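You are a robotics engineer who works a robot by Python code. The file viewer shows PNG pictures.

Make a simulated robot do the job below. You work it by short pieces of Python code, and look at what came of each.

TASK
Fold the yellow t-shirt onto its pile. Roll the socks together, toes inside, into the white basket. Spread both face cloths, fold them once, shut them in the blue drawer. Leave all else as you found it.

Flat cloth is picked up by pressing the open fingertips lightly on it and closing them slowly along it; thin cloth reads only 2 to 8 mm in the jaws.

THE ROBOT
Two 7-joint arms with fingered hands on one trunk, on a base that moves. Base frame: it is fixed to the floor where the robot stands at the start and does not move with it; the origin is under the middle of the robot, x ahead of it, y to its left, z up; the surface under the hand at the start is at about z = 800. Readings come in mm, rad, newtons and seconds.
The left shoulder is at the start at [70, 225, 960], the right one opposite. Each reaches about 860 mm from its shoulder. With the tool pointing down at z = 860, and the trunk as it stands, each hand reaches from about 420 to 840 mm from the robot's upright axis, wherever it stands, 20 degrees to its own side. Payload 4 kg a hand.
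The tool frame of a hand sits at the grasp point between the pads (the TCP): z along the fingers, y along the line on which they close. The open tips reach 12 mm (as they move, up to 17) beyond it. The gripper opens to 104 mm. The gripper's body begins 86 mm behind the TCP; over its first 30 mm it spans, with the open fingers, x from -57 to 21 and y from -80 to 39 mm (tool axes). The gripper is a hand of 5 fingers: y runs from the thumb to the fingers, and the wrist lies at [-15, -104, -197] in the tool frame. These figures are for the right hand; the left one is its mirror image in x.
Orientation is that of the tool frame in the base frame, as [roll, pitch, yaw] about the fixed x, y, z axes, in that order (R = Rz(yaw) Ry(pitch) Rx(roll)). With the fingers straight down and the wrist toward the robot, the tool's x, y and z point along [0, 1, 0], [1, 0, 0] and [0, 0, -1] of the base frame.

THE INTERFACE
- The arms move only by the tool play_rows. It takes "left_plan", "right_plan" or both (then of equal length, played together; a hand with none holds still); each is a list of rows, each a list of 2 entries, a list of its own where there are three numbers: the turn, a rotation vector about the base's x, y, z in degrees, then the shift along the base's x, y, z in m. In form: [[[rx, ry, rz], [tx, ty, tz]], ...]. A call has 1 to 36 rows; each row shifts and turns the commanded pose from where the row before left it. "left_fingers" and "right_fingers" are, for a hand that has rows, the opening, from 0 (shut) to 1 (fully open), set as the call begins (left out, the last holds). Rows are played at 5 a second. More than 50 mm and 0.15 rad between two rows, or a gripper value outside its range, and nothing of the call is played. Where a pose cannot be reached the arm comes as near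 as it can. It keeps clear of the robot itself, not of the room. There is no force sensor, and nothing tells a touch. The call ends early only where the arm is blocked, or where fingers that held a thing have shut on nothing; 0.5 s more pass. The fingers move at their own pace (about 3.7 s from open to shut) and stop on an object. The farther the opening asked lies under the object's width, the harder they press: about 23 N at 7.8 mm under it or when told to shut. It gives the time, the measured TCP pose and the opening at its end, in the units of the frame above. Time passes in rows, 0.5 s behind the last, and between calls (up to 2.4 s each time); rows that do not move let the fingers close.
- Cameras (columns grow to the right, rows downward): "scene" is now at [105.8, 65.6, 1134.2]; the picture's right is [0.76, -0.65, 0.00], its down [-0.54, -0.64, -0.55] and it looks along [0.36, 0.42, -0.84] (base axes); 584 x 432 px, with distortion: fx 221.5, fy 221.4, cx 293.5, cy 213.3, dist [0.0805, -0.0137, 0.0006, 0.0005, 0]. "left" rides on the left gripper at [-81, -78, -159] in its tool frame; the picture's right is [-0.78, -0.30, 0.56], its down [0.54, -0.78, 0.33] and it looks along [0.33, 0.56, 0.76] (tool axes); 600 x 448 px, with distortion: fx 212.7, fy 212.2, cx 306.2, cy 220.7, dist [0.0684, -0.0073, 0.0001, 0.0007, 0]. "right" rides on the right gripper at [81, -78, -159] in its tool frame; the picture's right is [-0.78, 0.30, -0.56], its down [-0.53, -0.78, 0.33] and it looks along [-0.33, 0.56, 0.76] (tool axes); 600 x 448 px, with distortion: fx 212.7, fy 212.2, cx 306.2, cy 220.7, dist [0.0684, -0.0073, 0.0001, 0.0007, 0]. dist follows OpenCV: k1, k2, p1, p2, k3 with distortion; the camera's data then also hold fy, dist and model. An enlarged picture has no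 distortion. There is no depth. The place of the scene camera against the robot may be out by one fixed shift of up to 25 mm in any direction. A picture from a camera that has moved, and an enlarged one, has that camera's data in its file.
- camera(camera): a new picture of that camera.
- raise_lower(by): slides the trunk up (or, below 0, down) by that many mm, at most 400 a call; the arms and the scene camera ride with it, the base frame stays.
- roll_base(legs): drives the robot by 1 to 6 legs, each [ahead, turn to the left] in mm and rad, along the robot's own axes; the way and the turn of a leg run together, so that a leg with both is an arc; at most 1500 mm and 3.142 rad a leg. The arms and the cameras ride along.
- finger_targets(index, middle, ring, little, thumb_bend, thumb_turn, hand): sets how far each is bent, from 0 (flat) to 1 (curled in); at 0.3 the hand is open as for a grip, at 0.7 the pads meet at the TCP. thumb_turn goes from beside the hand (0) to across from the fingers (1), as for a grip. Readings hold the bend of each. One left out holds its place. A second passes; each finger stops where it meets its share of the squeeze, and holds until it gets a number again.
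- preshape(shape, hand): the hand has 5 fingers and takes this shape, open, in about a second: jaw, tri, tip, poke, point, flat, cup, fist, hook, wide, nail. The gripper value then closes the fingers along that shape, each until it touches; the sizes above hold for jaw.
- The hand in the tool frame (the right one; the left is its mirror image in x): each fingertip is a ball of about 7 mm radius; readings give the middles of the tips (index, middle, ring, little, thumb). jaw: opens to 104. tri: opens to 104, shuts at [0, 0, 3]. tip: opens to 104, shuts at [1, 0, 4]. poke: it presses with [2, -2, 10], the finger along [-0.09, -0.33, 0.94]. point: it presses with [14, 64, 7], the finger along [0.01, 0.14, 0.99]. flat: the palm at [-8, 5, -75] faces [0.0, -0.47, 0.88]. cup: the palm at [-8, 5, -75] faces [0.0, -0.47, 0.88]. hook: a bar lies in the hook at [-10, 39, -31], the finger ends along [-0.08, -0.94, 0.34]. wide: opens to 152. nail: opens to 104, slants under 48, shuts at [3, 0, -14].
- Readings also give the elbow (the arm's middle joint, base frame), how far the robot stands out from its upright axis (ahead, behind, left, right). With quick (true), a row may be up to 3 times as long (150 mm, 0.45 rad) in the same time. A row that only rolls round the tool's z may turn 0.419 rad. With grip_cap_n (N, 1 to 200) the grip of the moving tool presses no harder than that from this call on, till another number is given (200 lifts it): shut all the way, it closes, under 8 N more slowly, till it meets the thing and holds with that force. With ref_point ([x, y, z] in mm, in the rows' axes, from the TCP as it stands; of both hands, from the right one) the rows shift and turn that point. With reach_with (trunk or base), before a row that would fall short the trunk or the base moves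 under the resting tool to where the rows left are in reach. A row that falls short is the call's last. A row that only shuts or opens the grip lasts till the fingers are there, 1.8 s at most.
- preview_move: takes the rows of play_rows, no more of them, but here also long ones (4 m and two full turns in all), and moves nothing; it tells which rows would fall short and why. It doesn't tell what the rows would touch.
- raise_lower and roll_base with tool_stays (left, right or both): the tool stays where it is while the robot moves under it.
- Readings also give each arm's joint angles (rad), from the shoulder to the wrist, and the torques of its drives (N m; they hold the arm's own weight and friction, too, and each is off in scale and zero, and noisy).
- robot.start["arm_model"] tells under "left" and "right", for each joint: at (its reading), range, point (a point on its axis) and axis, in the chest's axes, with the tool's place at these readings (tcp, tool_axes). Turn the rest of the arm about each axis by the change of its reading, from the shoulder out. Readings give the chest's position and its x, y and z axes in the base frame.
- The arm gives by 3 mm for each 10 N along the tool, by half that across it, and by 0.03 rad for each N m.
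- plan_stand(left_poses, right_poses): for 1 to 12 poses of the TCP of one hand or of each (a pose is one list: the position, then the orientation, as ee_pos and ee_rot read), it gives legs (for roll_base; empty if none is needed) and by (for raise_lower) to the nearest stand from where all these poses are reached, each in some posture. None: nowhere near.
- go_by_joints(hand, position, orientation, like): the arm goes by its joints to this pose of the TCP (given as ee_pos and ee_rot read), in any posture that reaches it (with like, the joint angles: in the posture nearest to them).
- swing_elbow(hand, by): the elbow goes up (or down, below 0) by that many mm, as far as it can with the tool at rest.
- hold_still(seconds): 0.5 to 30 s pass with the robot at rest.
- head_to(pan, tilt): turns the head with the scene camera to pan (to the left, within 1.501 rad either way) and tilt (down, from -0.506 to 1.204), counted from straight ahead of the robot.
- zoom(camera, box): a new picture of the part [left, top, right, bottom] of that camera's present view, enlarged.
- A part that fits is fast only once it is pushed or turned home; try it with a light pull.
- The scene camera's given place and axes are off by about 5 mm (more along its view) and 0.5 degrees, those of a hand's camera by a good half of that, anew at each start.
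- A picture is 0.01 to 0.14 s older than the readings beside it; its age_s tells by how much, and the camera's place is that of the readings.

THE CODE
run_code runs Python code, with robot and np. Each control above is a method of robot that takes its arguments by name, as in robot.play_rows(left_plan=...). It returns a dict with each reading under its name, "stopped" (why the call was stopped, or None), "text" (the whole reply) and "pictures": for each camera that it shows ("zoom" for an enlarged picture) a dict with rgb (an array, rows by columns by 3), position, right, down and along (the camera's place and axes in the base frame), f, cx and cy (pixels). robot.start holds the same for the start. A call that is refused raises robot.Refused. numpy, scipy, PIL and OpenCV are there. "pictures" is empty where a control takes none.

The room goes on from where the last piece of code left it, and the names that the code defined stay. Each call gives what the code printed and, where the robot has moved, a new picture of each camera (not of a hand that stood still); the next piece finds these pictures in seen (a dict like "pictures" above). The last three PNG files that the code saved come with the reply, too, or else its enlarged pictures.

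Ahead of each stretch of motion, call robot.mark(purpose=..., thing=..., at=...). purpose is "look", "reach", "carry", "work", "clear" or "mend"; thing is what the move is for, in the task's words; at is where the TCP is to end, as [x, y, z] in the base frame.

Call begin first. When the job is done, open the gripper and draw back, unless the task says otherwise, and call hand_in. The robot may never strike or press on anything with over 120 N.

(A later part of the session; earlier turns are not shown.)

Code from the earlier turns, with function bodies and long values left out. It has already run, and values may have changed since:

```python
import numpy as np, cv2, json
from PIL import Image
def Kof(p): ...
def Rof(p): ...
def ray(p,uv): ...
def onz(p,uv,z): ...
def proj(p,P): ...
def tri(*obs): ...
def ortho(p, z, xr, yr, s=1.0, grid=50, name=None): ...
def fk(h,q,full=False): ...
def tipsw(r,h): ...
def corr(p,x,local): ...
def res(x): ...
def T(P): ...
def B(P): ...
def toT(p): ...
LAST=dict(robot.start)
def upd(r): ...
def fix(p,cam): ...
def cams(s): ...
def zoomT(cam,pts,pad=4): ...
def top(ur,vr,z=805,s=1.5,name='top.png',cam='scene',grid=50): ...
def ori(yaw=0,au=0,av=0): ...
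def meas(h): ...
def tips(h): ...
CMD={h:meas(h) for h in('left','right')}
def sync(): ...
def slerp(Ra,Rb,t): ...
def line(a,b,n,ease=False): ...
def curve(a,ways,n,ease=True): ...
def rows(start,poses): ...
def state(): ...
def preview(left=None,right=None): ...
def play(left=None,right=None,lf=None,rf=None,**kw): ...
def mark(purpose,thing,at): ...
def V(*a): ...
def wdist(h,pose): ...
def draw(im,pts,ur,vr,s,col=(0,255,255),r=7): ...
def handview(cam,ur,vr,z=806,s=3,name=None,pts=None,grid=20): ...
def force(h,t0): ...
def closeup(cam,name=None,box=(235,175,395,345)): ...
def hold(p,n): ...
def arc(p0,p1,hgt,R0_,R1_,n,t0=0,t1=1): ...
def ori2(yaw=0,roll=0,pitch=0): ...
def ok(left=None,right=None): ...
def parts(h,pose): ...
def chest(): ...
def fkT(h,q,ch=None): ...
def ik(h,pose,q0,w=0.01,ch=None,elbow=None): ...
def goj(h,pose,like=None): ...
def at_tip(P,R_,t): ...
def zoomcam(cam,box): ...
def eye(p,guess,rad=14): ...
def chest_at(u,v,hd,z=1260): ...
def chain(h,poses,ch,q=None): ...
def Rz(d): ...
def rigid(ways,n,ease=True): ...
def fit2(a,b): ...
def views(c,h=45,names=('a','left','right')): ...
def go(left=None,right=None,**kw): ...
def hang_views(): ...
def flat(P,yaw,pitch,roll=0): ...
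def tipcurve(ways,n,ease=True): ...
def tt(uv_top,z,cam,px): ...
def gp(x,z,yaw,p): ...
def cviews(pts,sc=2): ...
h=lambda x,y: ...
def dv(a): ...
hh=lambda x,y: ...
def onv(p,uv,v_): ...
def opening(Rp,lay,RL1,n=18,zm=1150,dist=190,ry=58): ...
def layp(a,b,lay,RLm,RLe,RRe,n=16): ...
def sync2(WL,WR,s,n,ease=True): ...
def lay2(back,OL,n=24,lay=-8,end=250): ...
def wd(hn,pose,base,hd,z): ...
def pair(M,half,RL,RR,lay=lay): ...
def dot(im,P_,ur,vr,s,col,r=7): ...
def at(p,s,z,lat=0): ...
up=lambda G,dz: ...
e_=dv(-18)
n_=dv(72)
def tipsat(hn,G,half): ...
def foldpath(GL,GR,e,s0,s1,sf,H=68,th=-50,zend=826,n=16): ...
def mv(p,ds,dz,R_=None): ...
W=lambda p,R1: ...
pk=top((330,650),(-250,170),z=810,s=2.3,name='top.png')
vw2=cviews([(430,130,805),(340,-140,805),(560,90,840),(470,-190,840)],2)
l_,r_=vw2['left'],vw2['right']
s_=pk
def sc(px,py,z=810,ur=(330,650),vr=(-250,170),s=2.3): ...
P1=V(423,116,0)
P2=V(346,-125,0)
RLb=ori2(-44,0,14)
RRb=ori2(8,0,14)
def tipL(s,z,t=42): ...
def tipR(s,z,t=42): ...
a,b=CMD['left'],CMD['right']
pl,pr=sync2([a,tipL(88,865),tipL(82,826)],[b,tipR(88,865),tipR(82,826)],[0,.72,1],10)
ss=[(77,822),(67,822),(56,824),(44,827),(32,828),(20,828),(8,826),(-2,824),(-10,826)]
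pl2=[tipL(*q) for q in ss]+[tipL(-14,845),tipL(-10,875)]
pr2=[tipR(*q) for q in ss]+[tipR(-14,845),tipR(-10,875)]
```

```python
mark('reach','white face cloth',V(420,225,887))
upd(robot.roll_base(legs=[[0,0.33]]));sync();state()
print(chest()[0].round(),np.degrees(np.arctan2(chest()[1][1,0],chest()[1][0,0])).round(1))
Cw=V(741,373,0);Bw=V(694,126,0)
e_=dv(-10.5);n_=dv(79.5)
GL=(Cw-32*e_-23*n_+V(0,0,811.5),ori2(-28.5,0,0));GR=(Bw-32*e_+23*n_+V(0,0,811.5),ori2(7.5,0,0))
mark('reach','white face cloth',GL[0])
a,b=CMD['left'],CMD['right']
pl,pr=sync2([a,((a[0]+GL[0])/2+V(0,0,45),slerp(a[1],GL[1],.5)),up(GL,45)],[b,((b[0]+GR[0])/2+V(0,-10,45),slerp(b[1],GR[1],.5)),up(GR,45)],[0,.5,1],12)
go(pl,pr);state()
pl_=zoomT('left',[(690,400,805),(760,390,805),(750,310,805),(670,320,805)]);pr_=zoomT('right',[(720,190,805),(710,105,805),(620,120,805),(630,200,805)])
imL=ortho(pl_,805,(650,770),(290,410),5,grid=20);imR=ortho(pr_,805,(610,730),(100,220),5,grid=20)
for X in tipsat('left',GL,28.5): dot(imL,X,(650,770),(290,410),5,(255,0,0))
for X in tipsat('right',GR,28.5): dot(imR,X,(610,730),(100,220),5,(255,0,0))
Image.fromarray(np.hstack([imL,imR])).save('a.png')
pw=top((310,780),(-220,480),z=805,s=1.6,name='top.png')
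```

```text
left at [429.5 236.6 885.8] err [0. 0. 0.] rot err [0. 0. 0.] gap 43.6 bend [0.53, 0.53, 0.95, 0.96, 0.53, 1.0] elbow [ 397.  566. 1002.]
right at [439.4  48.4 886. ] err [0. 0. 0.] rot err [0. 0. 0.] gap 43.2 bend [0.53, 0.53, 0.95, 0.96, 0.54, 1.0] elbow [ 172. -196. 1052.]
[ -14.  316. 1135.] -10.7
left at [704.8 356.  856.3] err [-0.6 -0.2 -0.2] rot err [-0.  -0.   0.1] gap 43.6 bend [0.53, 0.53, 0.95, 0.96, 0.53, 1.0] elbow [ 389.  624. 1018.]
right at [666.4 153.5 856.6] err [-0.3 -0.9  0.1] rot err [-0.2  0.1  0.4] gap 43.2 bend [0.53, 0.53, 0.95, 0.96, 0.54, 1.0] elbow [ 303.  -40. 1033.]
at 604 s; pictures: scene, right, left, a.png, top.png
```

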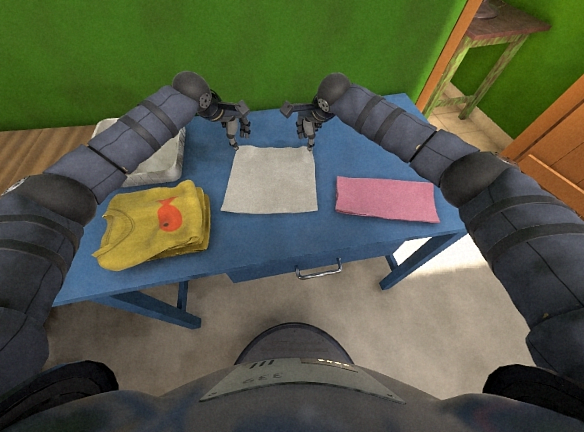

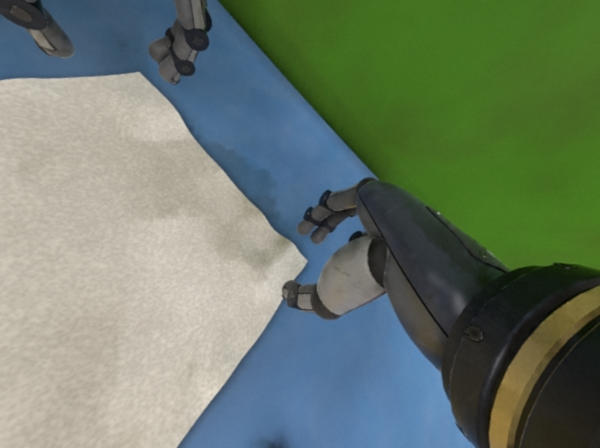

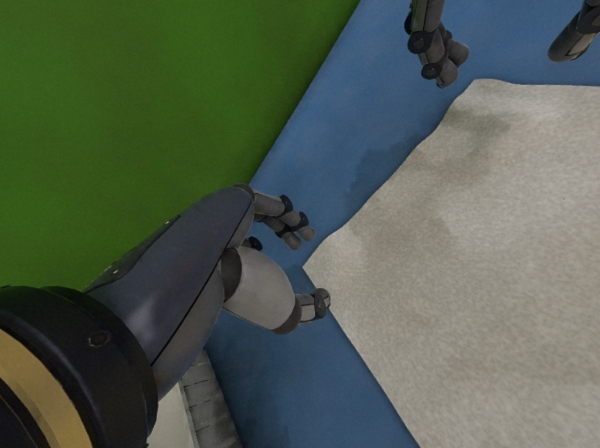

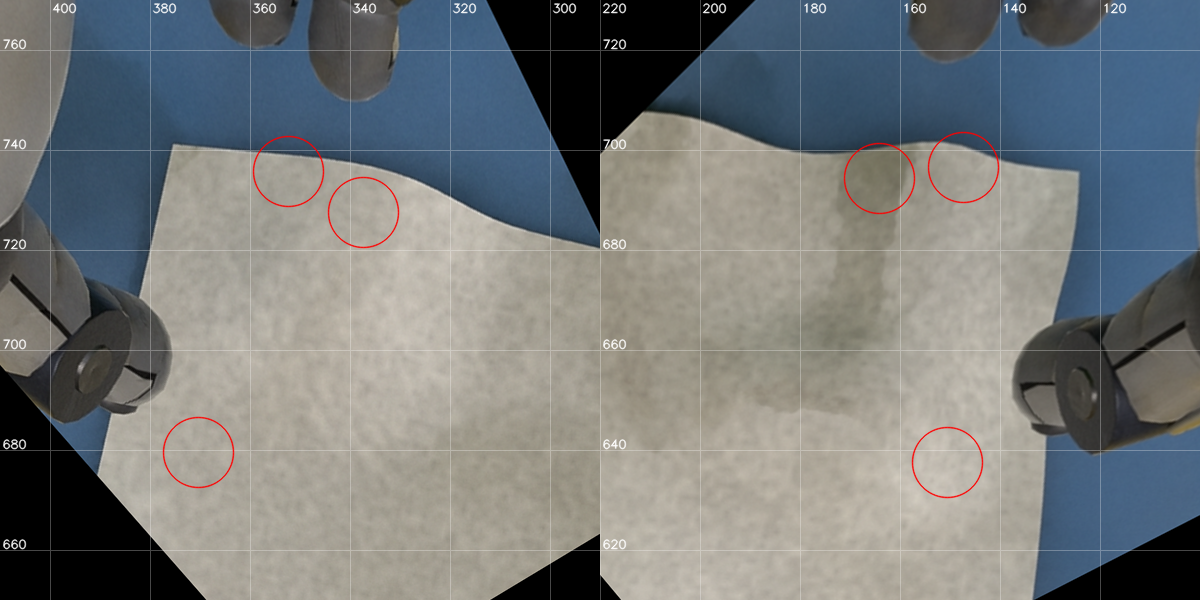

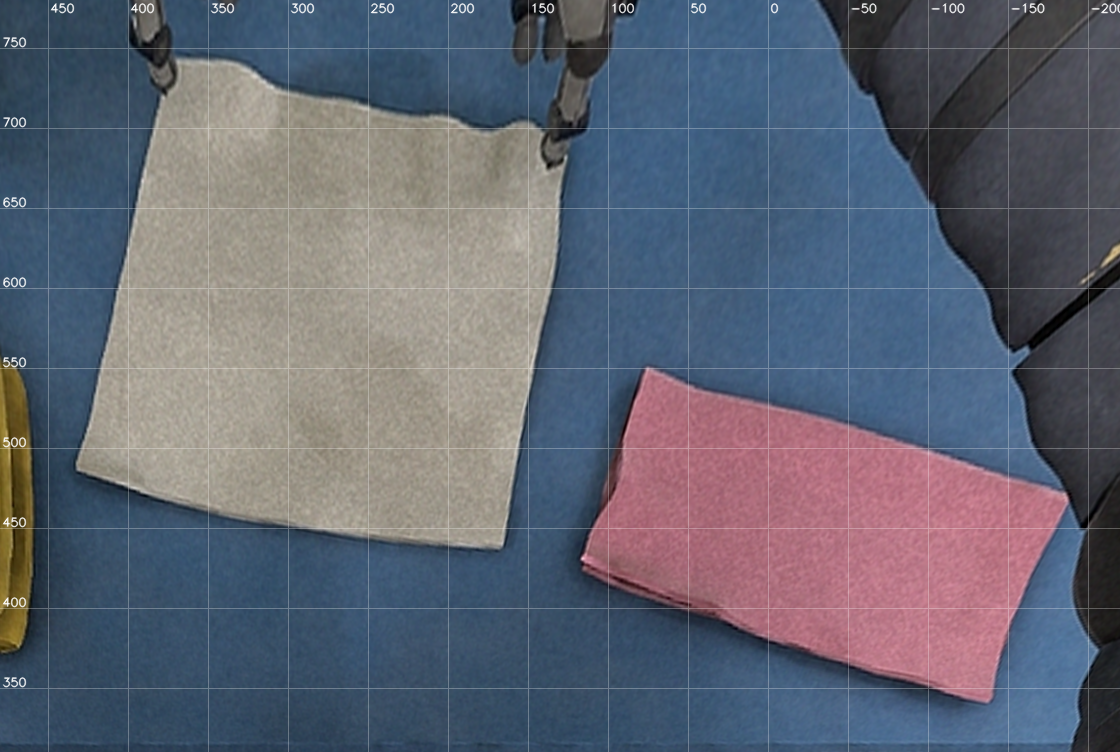

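```python
GL=(GL[0]+2*n_-0.5*e_,GL[1]);GR=(GR[0]-3*n_-1.5*e_,GR[1])
mark('reach','white face cloth',GL[0])
go(line(CMD['left'],GL,5,True),line(CMD['right'],GR,5,True));state()
CL=(GL[0]-20*e_-1*n_,GL[1]);CR=(GR[0]-20*e_+1*n_,GR[1])
go(line(GL,CL,7)+hold(CL,2),line(GR,CR,7)+hold(CR,2),lf=0,rf=0,grip_cap_n=20);state()
Aw=V(486,432,0);Dw=V(437,166,0)
print((CL[0]-Aw)@e_,(CR[0]-Dw)@e_,(Aw-CL[0])@n_,(CR[0]-Dw)@n_)
fl,fr=foldpath(CL,CR,e_,209,46,130,n=18,zend=826)
fl=[(p+n_*3*(i+1)/18,R_) for i,(p,R_) in enumerate(fl)];fr=[(p-n_*1*(i+1)/18,R_) for i,(p,R_) in enumerate(fr)]
print(ok(fl,fr),parts('left',fl[-1]),parts('right',fr[-1]))
mark('work','white face cloth',fl[-1][0])
go(fl[:7],fr[:7]);state()
vw=cviews([(480,440,805),(430,150,805),(740,400,880),(690,110,880)],2)
```

```text
left at [704.7 357.5 814.5] err [-0.6 -0.8  3. ] rot err [-0.1 -0.2  0.1] gap 44.1 bend [0.53, 0.53, 0.95, 0.96, 0.52, 1.0] elbow [ 383.  620. 1000.]
right at [664.5 152.1 815. ] err [-0.2  0.3  3.5] rot err [-0.2 -0.1  0.4] gap 43.5 bend [0.53, 0.53, 0.95, 0.96, 0.53, 1.0] elbow [ 297.  -36. 1013.]
left at [685.4 360.  816.1] err [ 0.  -0.9  4.6] rot err [-0.2 -0.3  0.1] gap 0.0 bend [0.67, 0.69, 0.95, 0.96, 0.7, 1.0] elbow [376. 637. 999.]
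right at [645.6 157.  815.6] err [0.3 0.6 4.1] rot err [-0.1 -0.3  0.2] gap 0.0 bend [0.68, 0.7, 0.97, 0.98, 0.7, 1.0] elbow [ 289.  -48. 1007.]
208.98189743284522 206.48593226362223 33.5419805457757 28.504333748923685
['every row is in reach'] {'cam': array([334., 375., 852.]), 'wrist': array([275., 498., 885.])} {'cam': array([312., 271., 852.]), 'wrist': array([214., 178., 885.])}
left at [637.4 368.8 879.9] err [-1.6 -1.9  0.4] rot err [ 0.1 -0.1 -0.2] gap 0.0 bend [0.68, 0.7, 1.0, 1.0, 0.7, 1.0] elbow [326. 709. 985.]
right at [597.8 166.1 880.8] err [-0.8  1.5  1.3] rot err [ 0.3 -0.3  0.1] gap 0.0 bend [0.68, 0.7, 1.0, 1.0, 0.7, 1.0] elbow [ 247. -101.  990.]
at 610 s; pictures: scene, right, left, a.png, left.png, right.png
```

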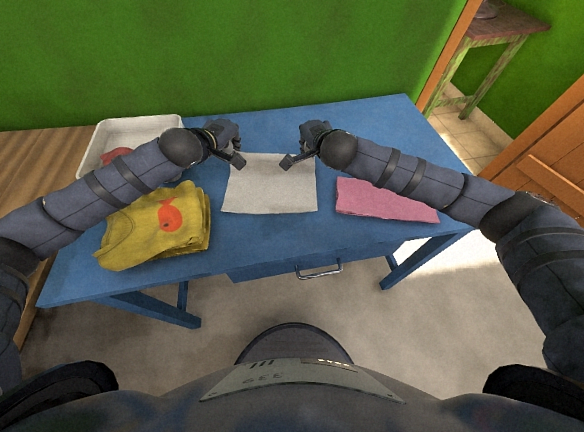

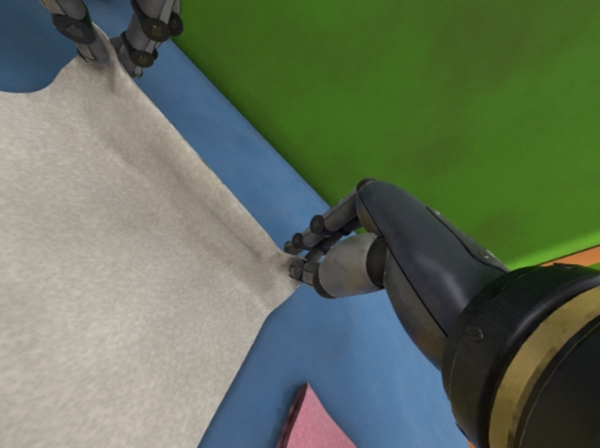

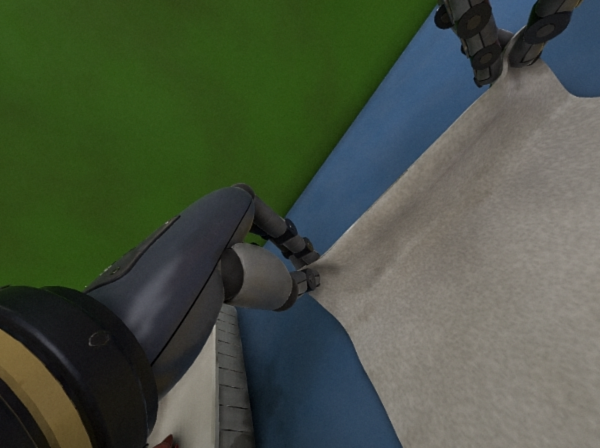

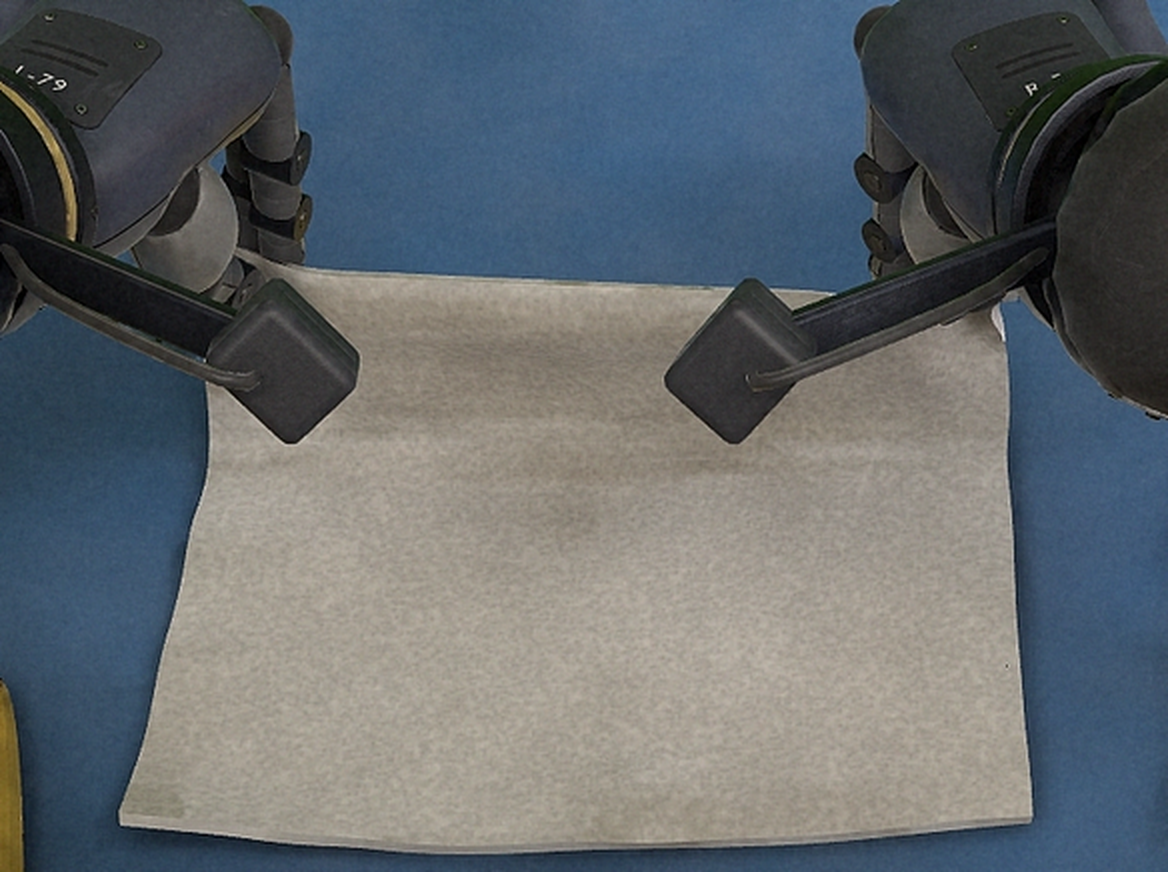

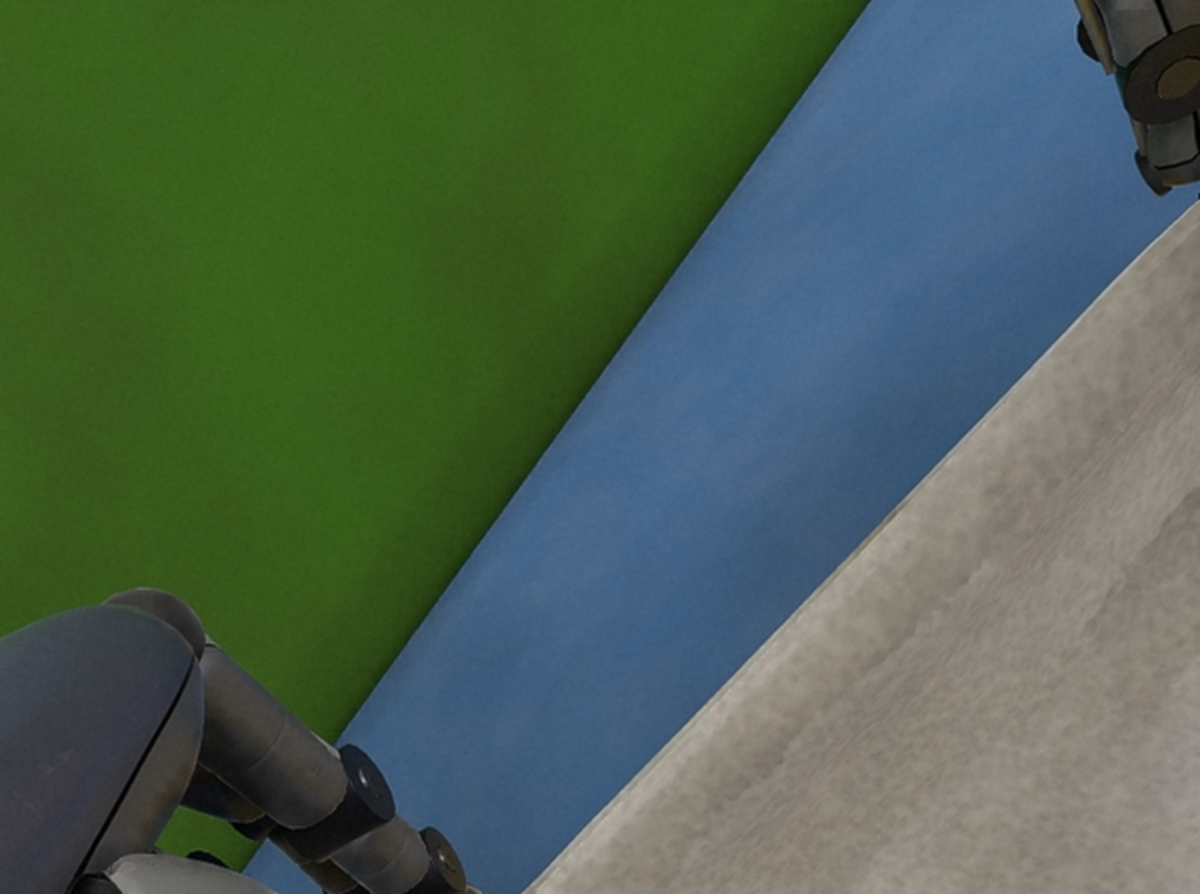

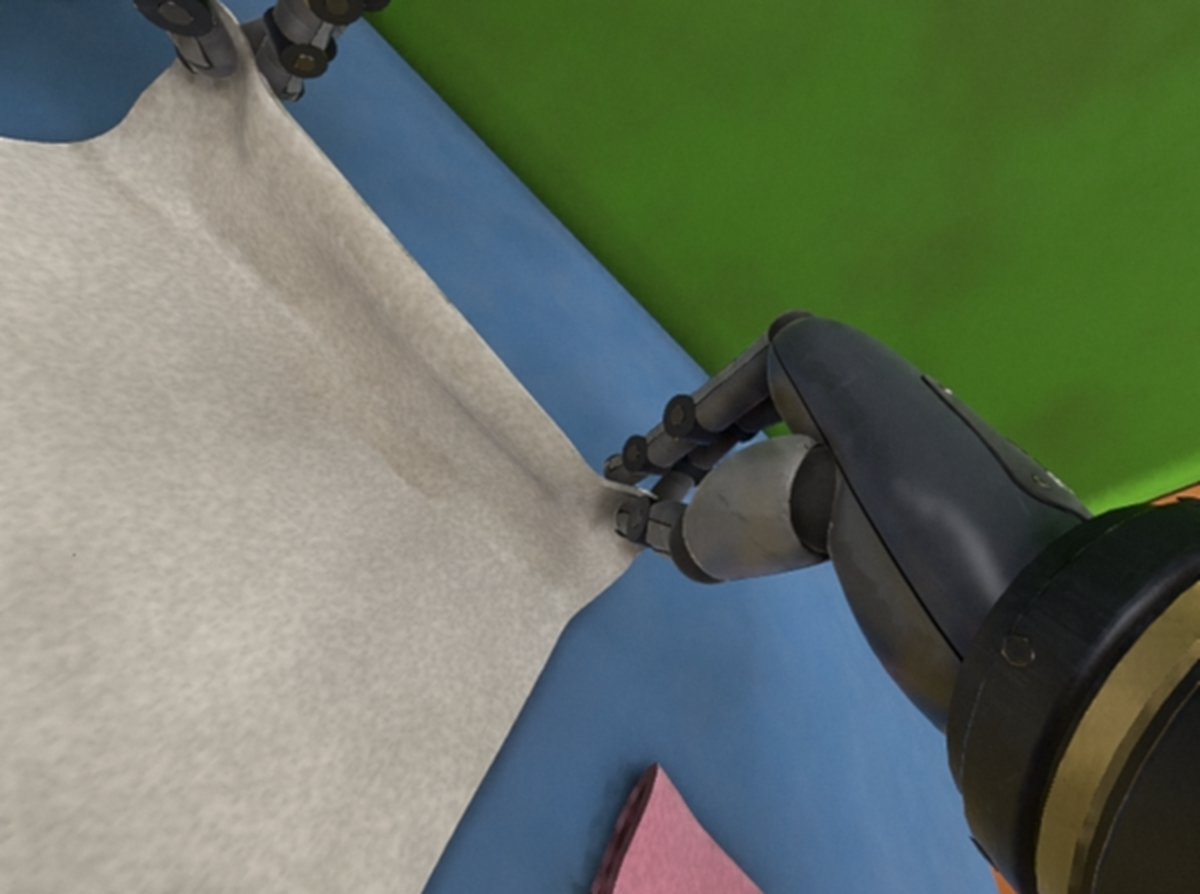

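```python
fl0,fr0=foldpath(CL,CR,e_,209,46,130,n=18,zend=826)
f2l,f2r=foldpath(CL,CR,e_,209,44,130,n=18,zend=826,th=-35)
Rend=(f2l[-1][1],f2r[-1][1])
pl=[(f2l[i][0],slerp(CMD['left'][1],Rend[0],min(1,(i-6)/8))) for i in range(7,18)]
pr=[(f2r[i][0],slerp(CMD['right'][1],Rend[1],min(1,(i-6)/8))) for i in range(7,18)]
print([(pl[-1][0]+pl[-1][1]@V(*t)).round() for t in((57,-40,-129),(20,-68,-100),(15,-104,-197),(15,-137,-241))])
q=np.array(LAST['left_joint angles'])
for p in pl[::2]+[pl[-1]]:
    q,e=ik('left',p,q);pts=fkT('left',q)[2];print(pts[3].round(),pts[5].round(),end=' | ')
mark('work','white face cloth',pl[-1][0])
go(pl,pr);state()
pw=top((400,680),(120,480),z=810,s=2.6,name='top.png')
vw=cviews([(480,440,805),(430,150,805),(620,420,840),(570,130,840)],2)
Image.open('top.png').save('a.png')
```

```text
[array([446., 473., 920.]), array([427., 450., 874.]), array([345., 471., 933.]), array([296., 491., 951.])]
[317. 718. 984.] [ 466.  449. 1026.] | [295. 737. 980.] [ 424.  457. 1019.] | [272. 751. 972.] [386. 464. 999.] | [250. 759. 962.] [359. 469. 971.] | [236. 761. 953.] [346. 471. 948.] | [231. 760. 948.] [344. 471. 933.] | [231. 760. 948.] [344. 471. 933.] | left at [521.  389.6 828.2] err [-2.2 -1.4  2.2] rot err [-0.  -0.1 -0.4] gap 0.0 bend [0.68, 0.7, 1.0, 1.0, 0.7, 1.0] elbow [232. 761. 949.]
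right at [481.6 187.6 828.5] err [-1.4  1.1  2.5] rot err [ 0.1 -0.3 -0.1] gap 0.0 bend [0.68, 0.7, 1.0, 1.0, 0.7, 1.0] elbow [ 182. -116.  931.]
at 613 s; pictures: scene, right, left, left.png, right.png, a.png
```

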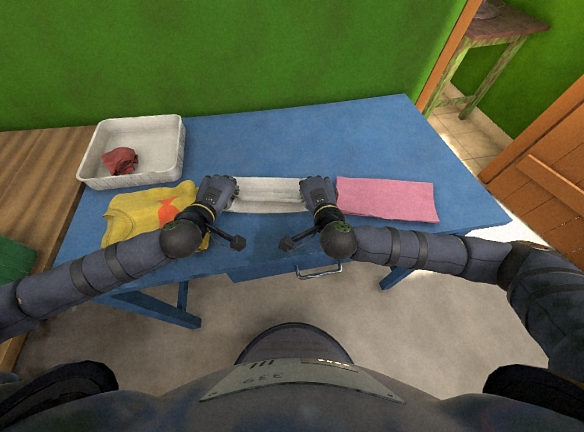

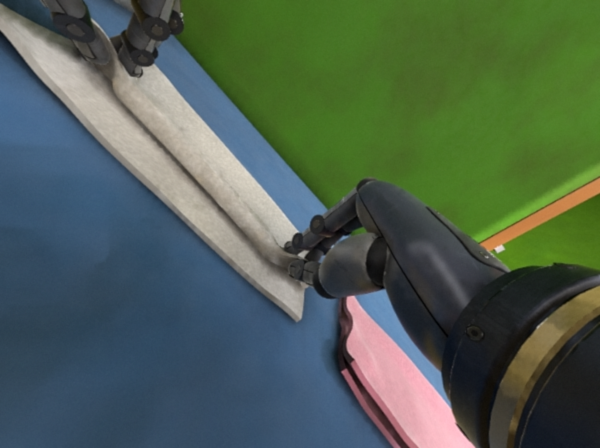

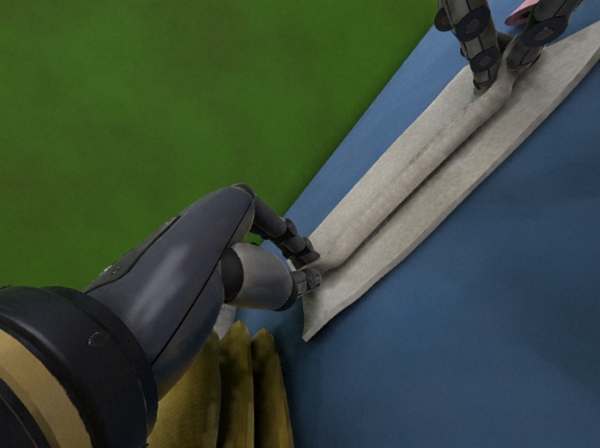

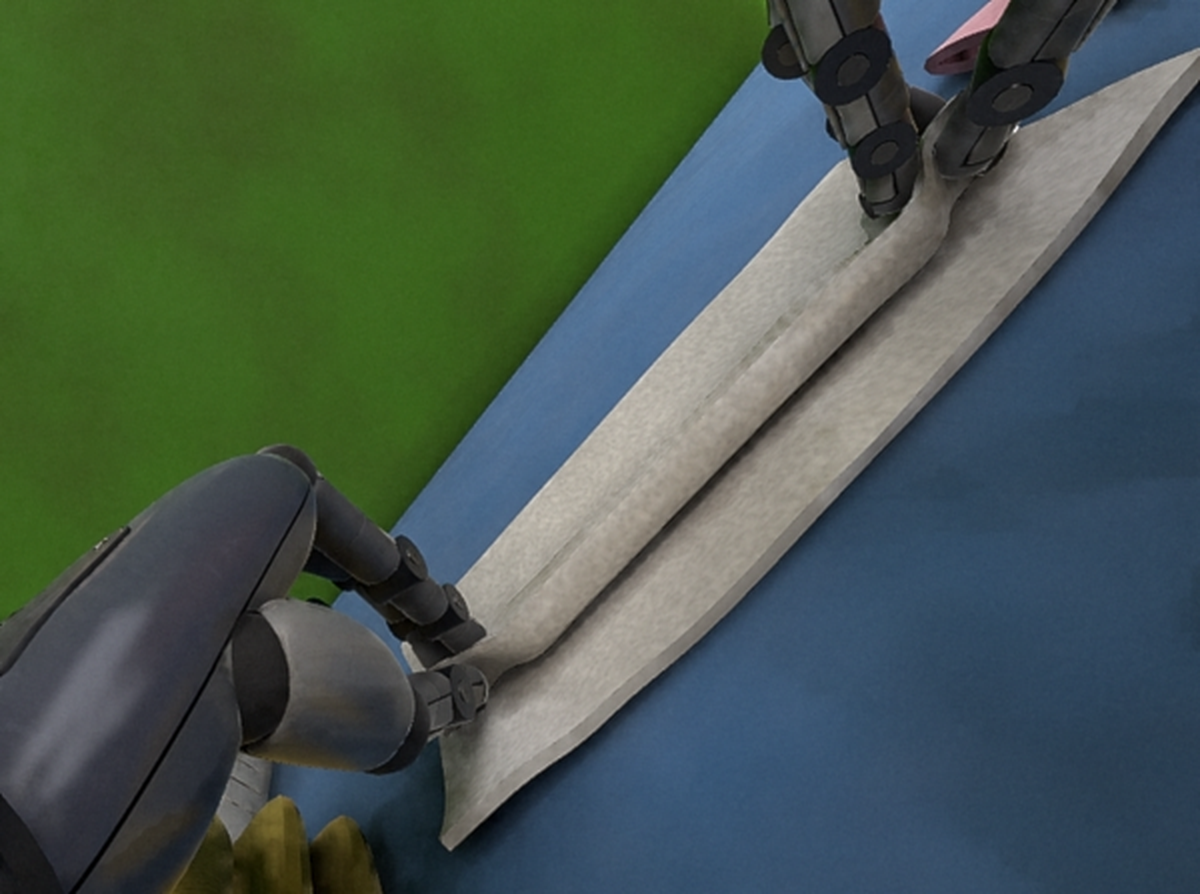

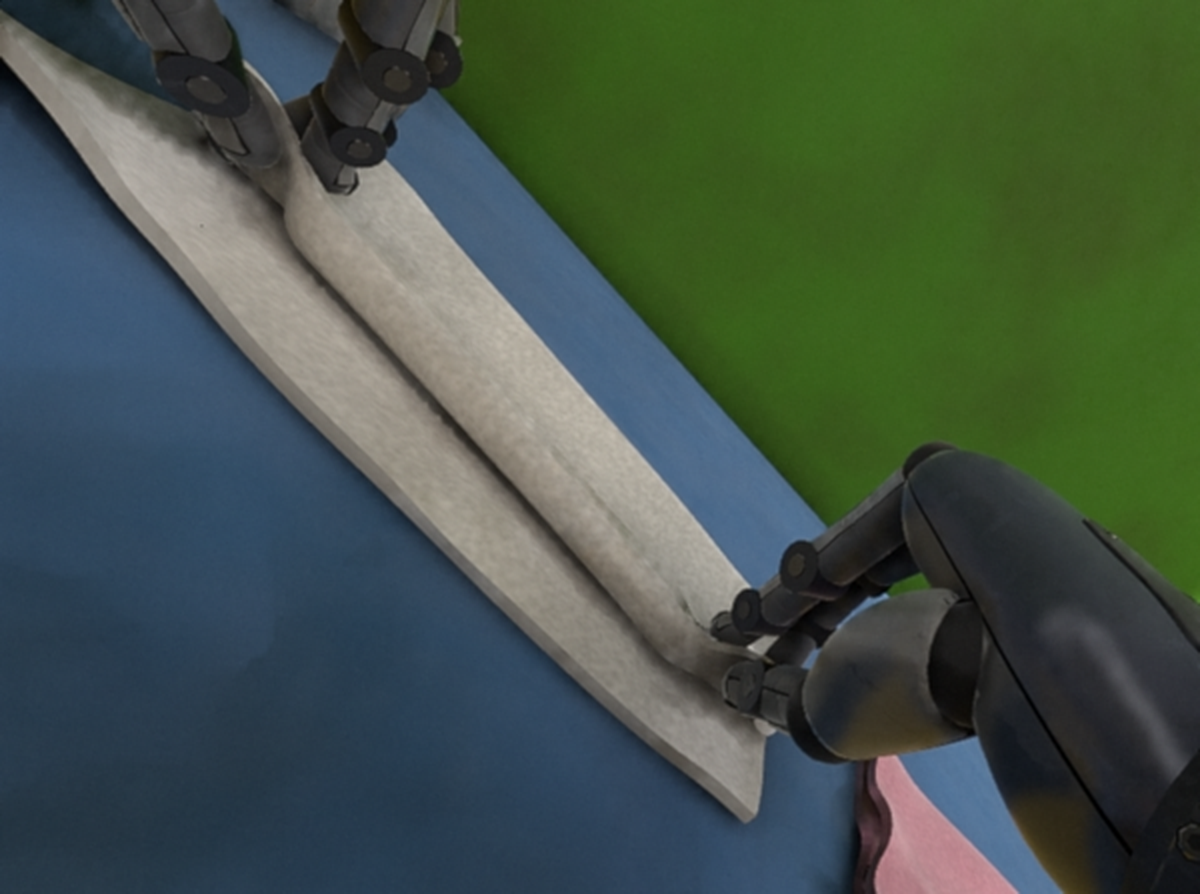

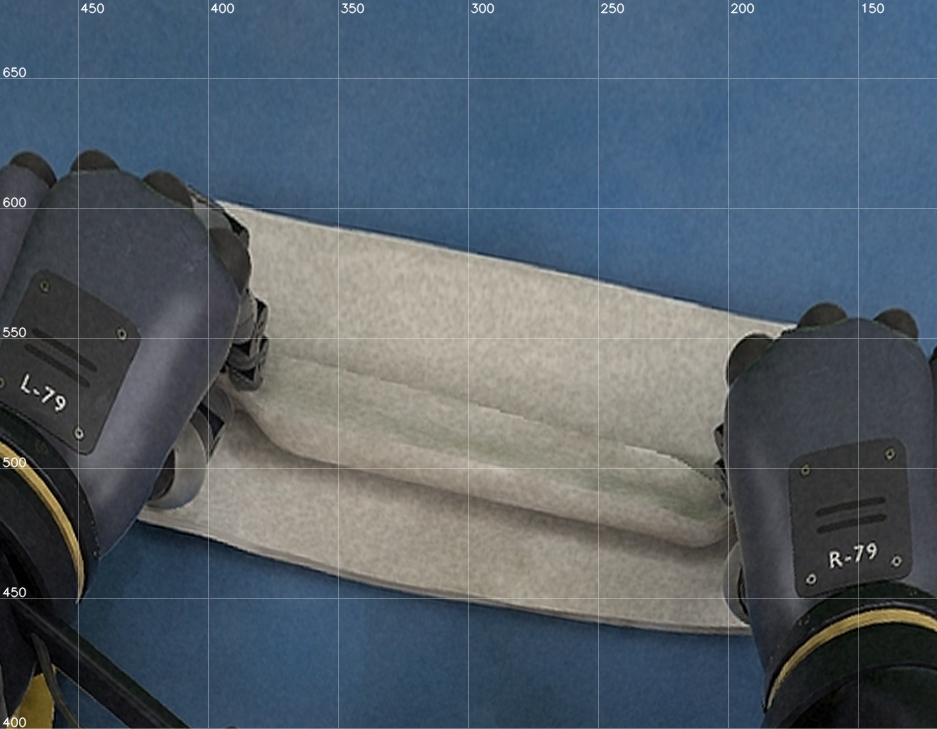

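```python
P1=Aw.copy();P2=Dw.copy()
RLb=ori2(-10.5-26,0,14);RRb=ori2(-10.5+26,0,14)
def tipL(s,z,t=46): return at_tip(P1+e_*s-n_*t+V(0,0,z),RLb,(2.5,28.5,4))
def tipR(s,z,t=46): return at_tip(P2+e_*s+n_*t+V(0,0,z),RRb,(-2.5,28.5,4))
a,b=CMD['left'],CMD['right']
W=lambda p,f,Rb:[p,mv(p,-3,10),mv(p,-12,22,slerp(p[1],Rb,.2)),mv(p,-4,36,slerp(p[1],Rb,.6)),f(76,848),f(78,830)]
pl,pr=sync2(W(a,tipL,RLb),W(b,tipR,RRb),[0,.17,.36,.6,.86,1],13,ease=False)
mark('work','white face cloth',pl[-1][0])
go(pl,pr,lf=0.42,rf=0.42);state()
vw=cviews([(480,440,805),(430,150,805),(620,420,840),(570,130,840)],2)
```

```text
left at [530.9 386.  840.8] err [-0.5 -0.4  0. ] rot err [0.1 0.1 0.2] gap 44.5 bend [0.53, 0.53, 0.95, 0.96, 0.53, 1.0] elbow [ 347.  696. 1004.]
right at [495.2 191.8 840.4] err [-0.5 -0.5 -0.4] rot err [ 0.1  0.2 -0. ] gap 43.9 bend [0.53, 0.53, 0.95, 0.96, 0.53, 1.0] elbow [266. -82. 999.]
at 616 s; pictures: scene, right, left, a.png, left.png, right.png
```

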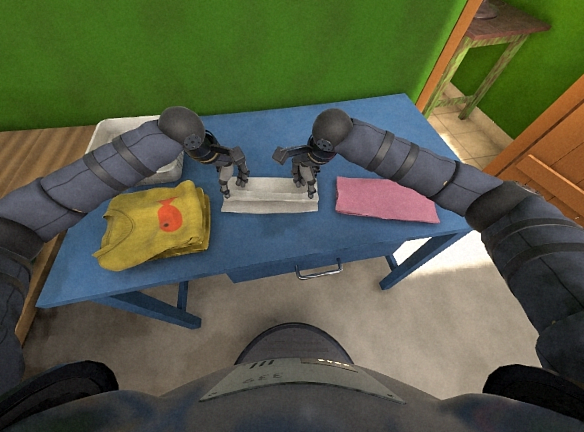

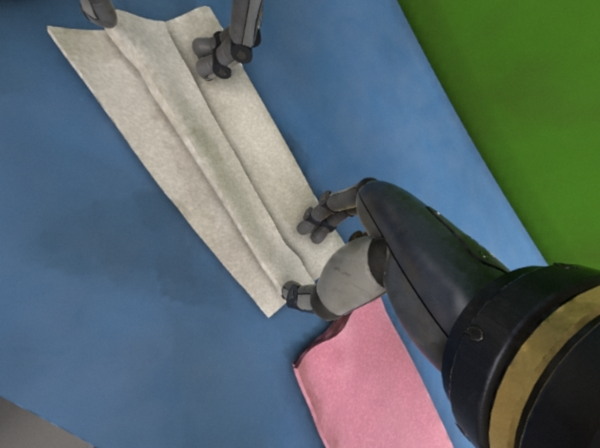

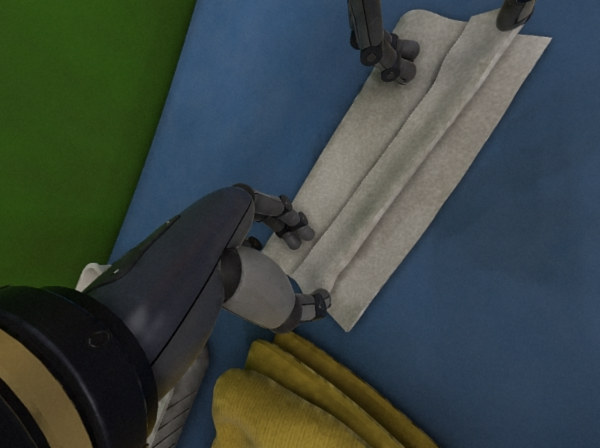

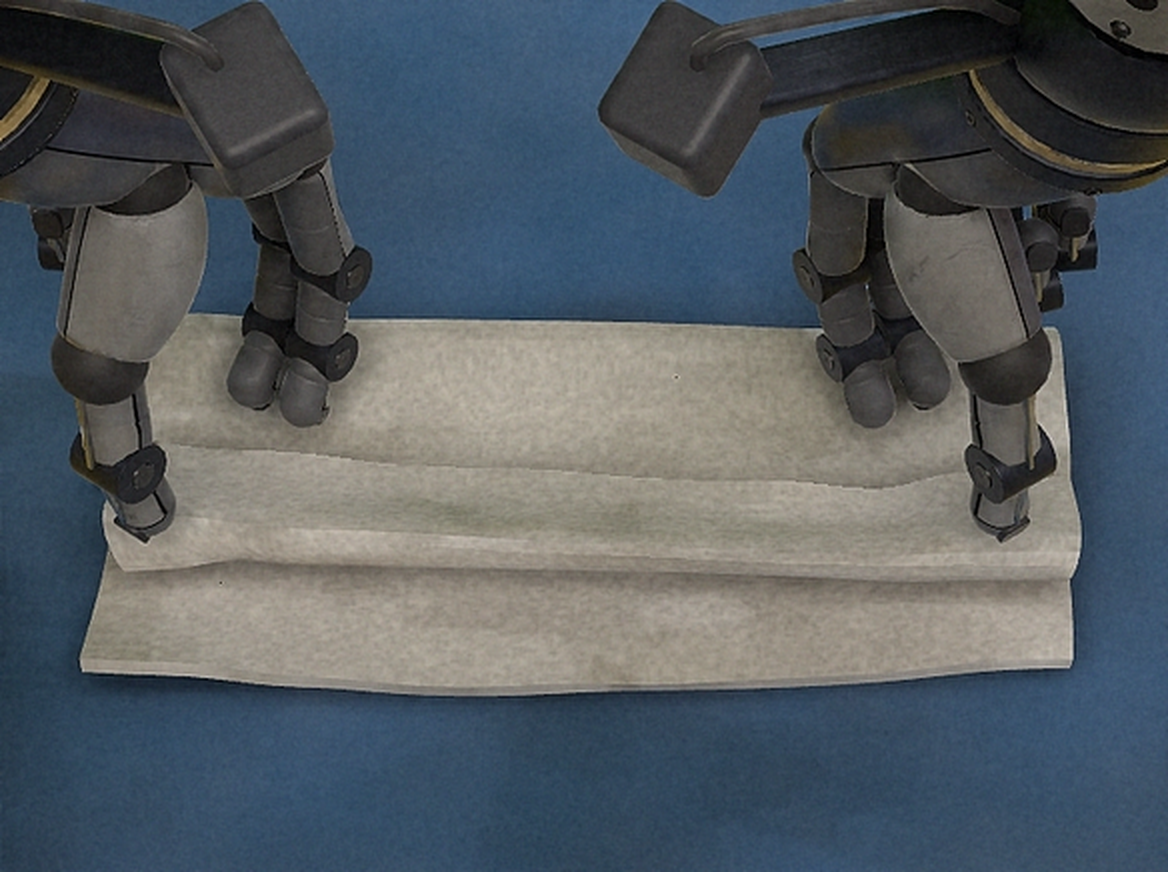

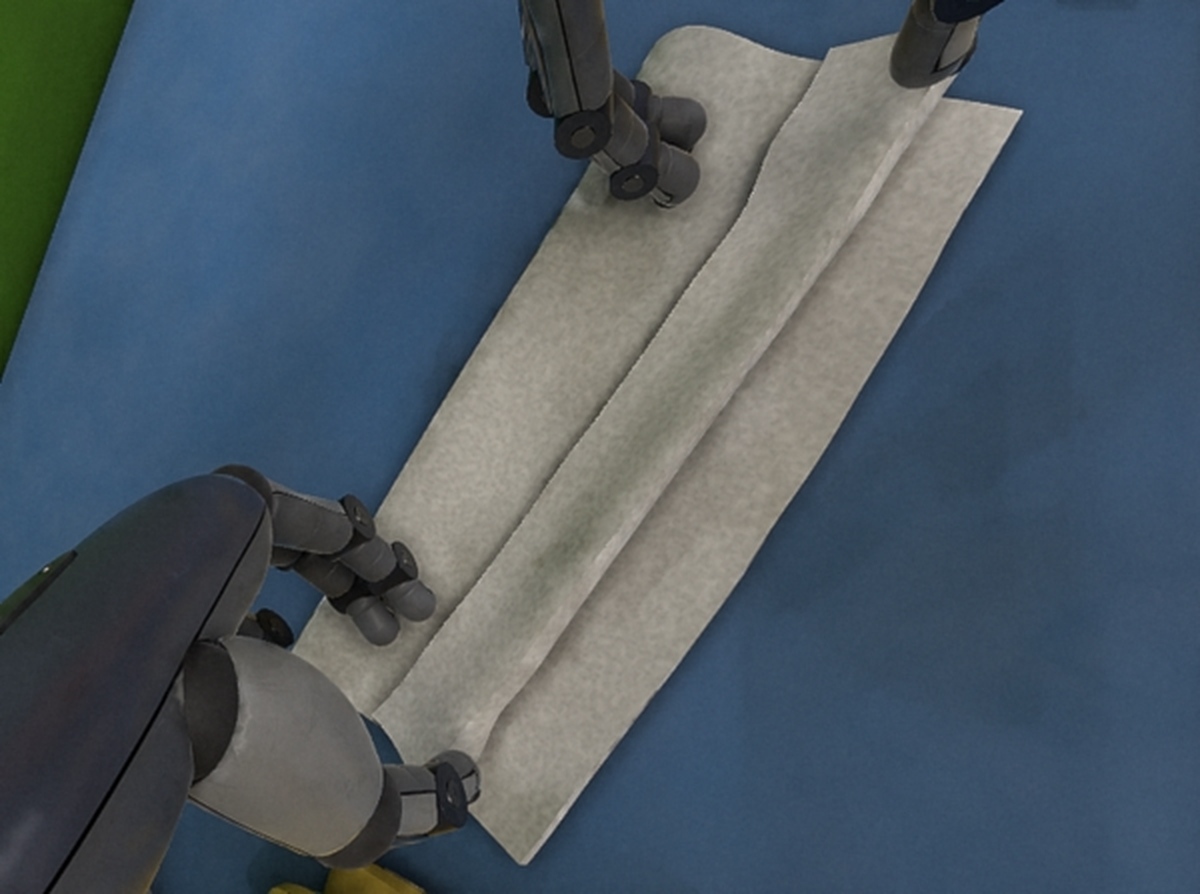

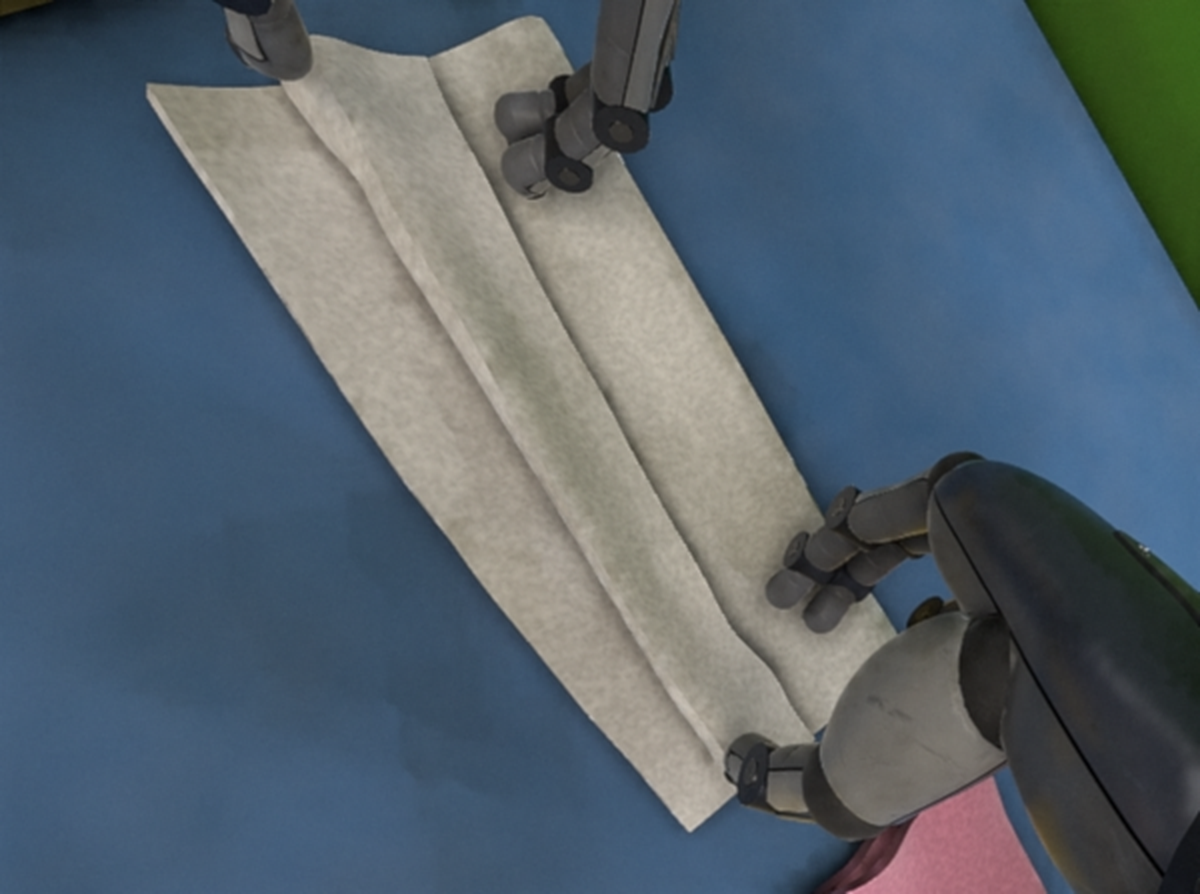

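```python
ss=[(77,822),(67,822),(56,824),(44,827),(32,828),(20,828),(8,826),(0,825),(-8,828),(-12,845),(-10,875)]
pl2=[tipL(s-7,z) for s,z in ss];pr2=[tipR(s-11+0.5*i,z) for i,(s,z) in enumerate(ss)]
mark('work','white face cloth',pl2[-1][0])
go(pl2,pr2);state()
pw=top((310,700),(-220,480),z=812,s=1.6,name='top.png')
vw=cviews([(460,450,805),(410,150,805),(620,420,840),(570,130,840)],2)
```

```text
left at [436.8 403.  886. ] err [-1.1 -0.7  0.2] rot err [0.  0.1 0.2] gap 44.5 bend [0.53, 0.53, 0.95, 0.96, 0.53, 1.0] elbow [ 324.  736. 1022.]
right at [402.9 208.9 886.3] err [-0.4 -0.5  0.5] rot err [-0.   0.1 -0.1] gap 43.9 bend [0.53, 0.53, 0.95, 0.96, 0.53, 1.0] elbow [ 259.  -97. 1003.]
at 618 s; pictures: scene, right, left, a.png, left.png, right.png
```

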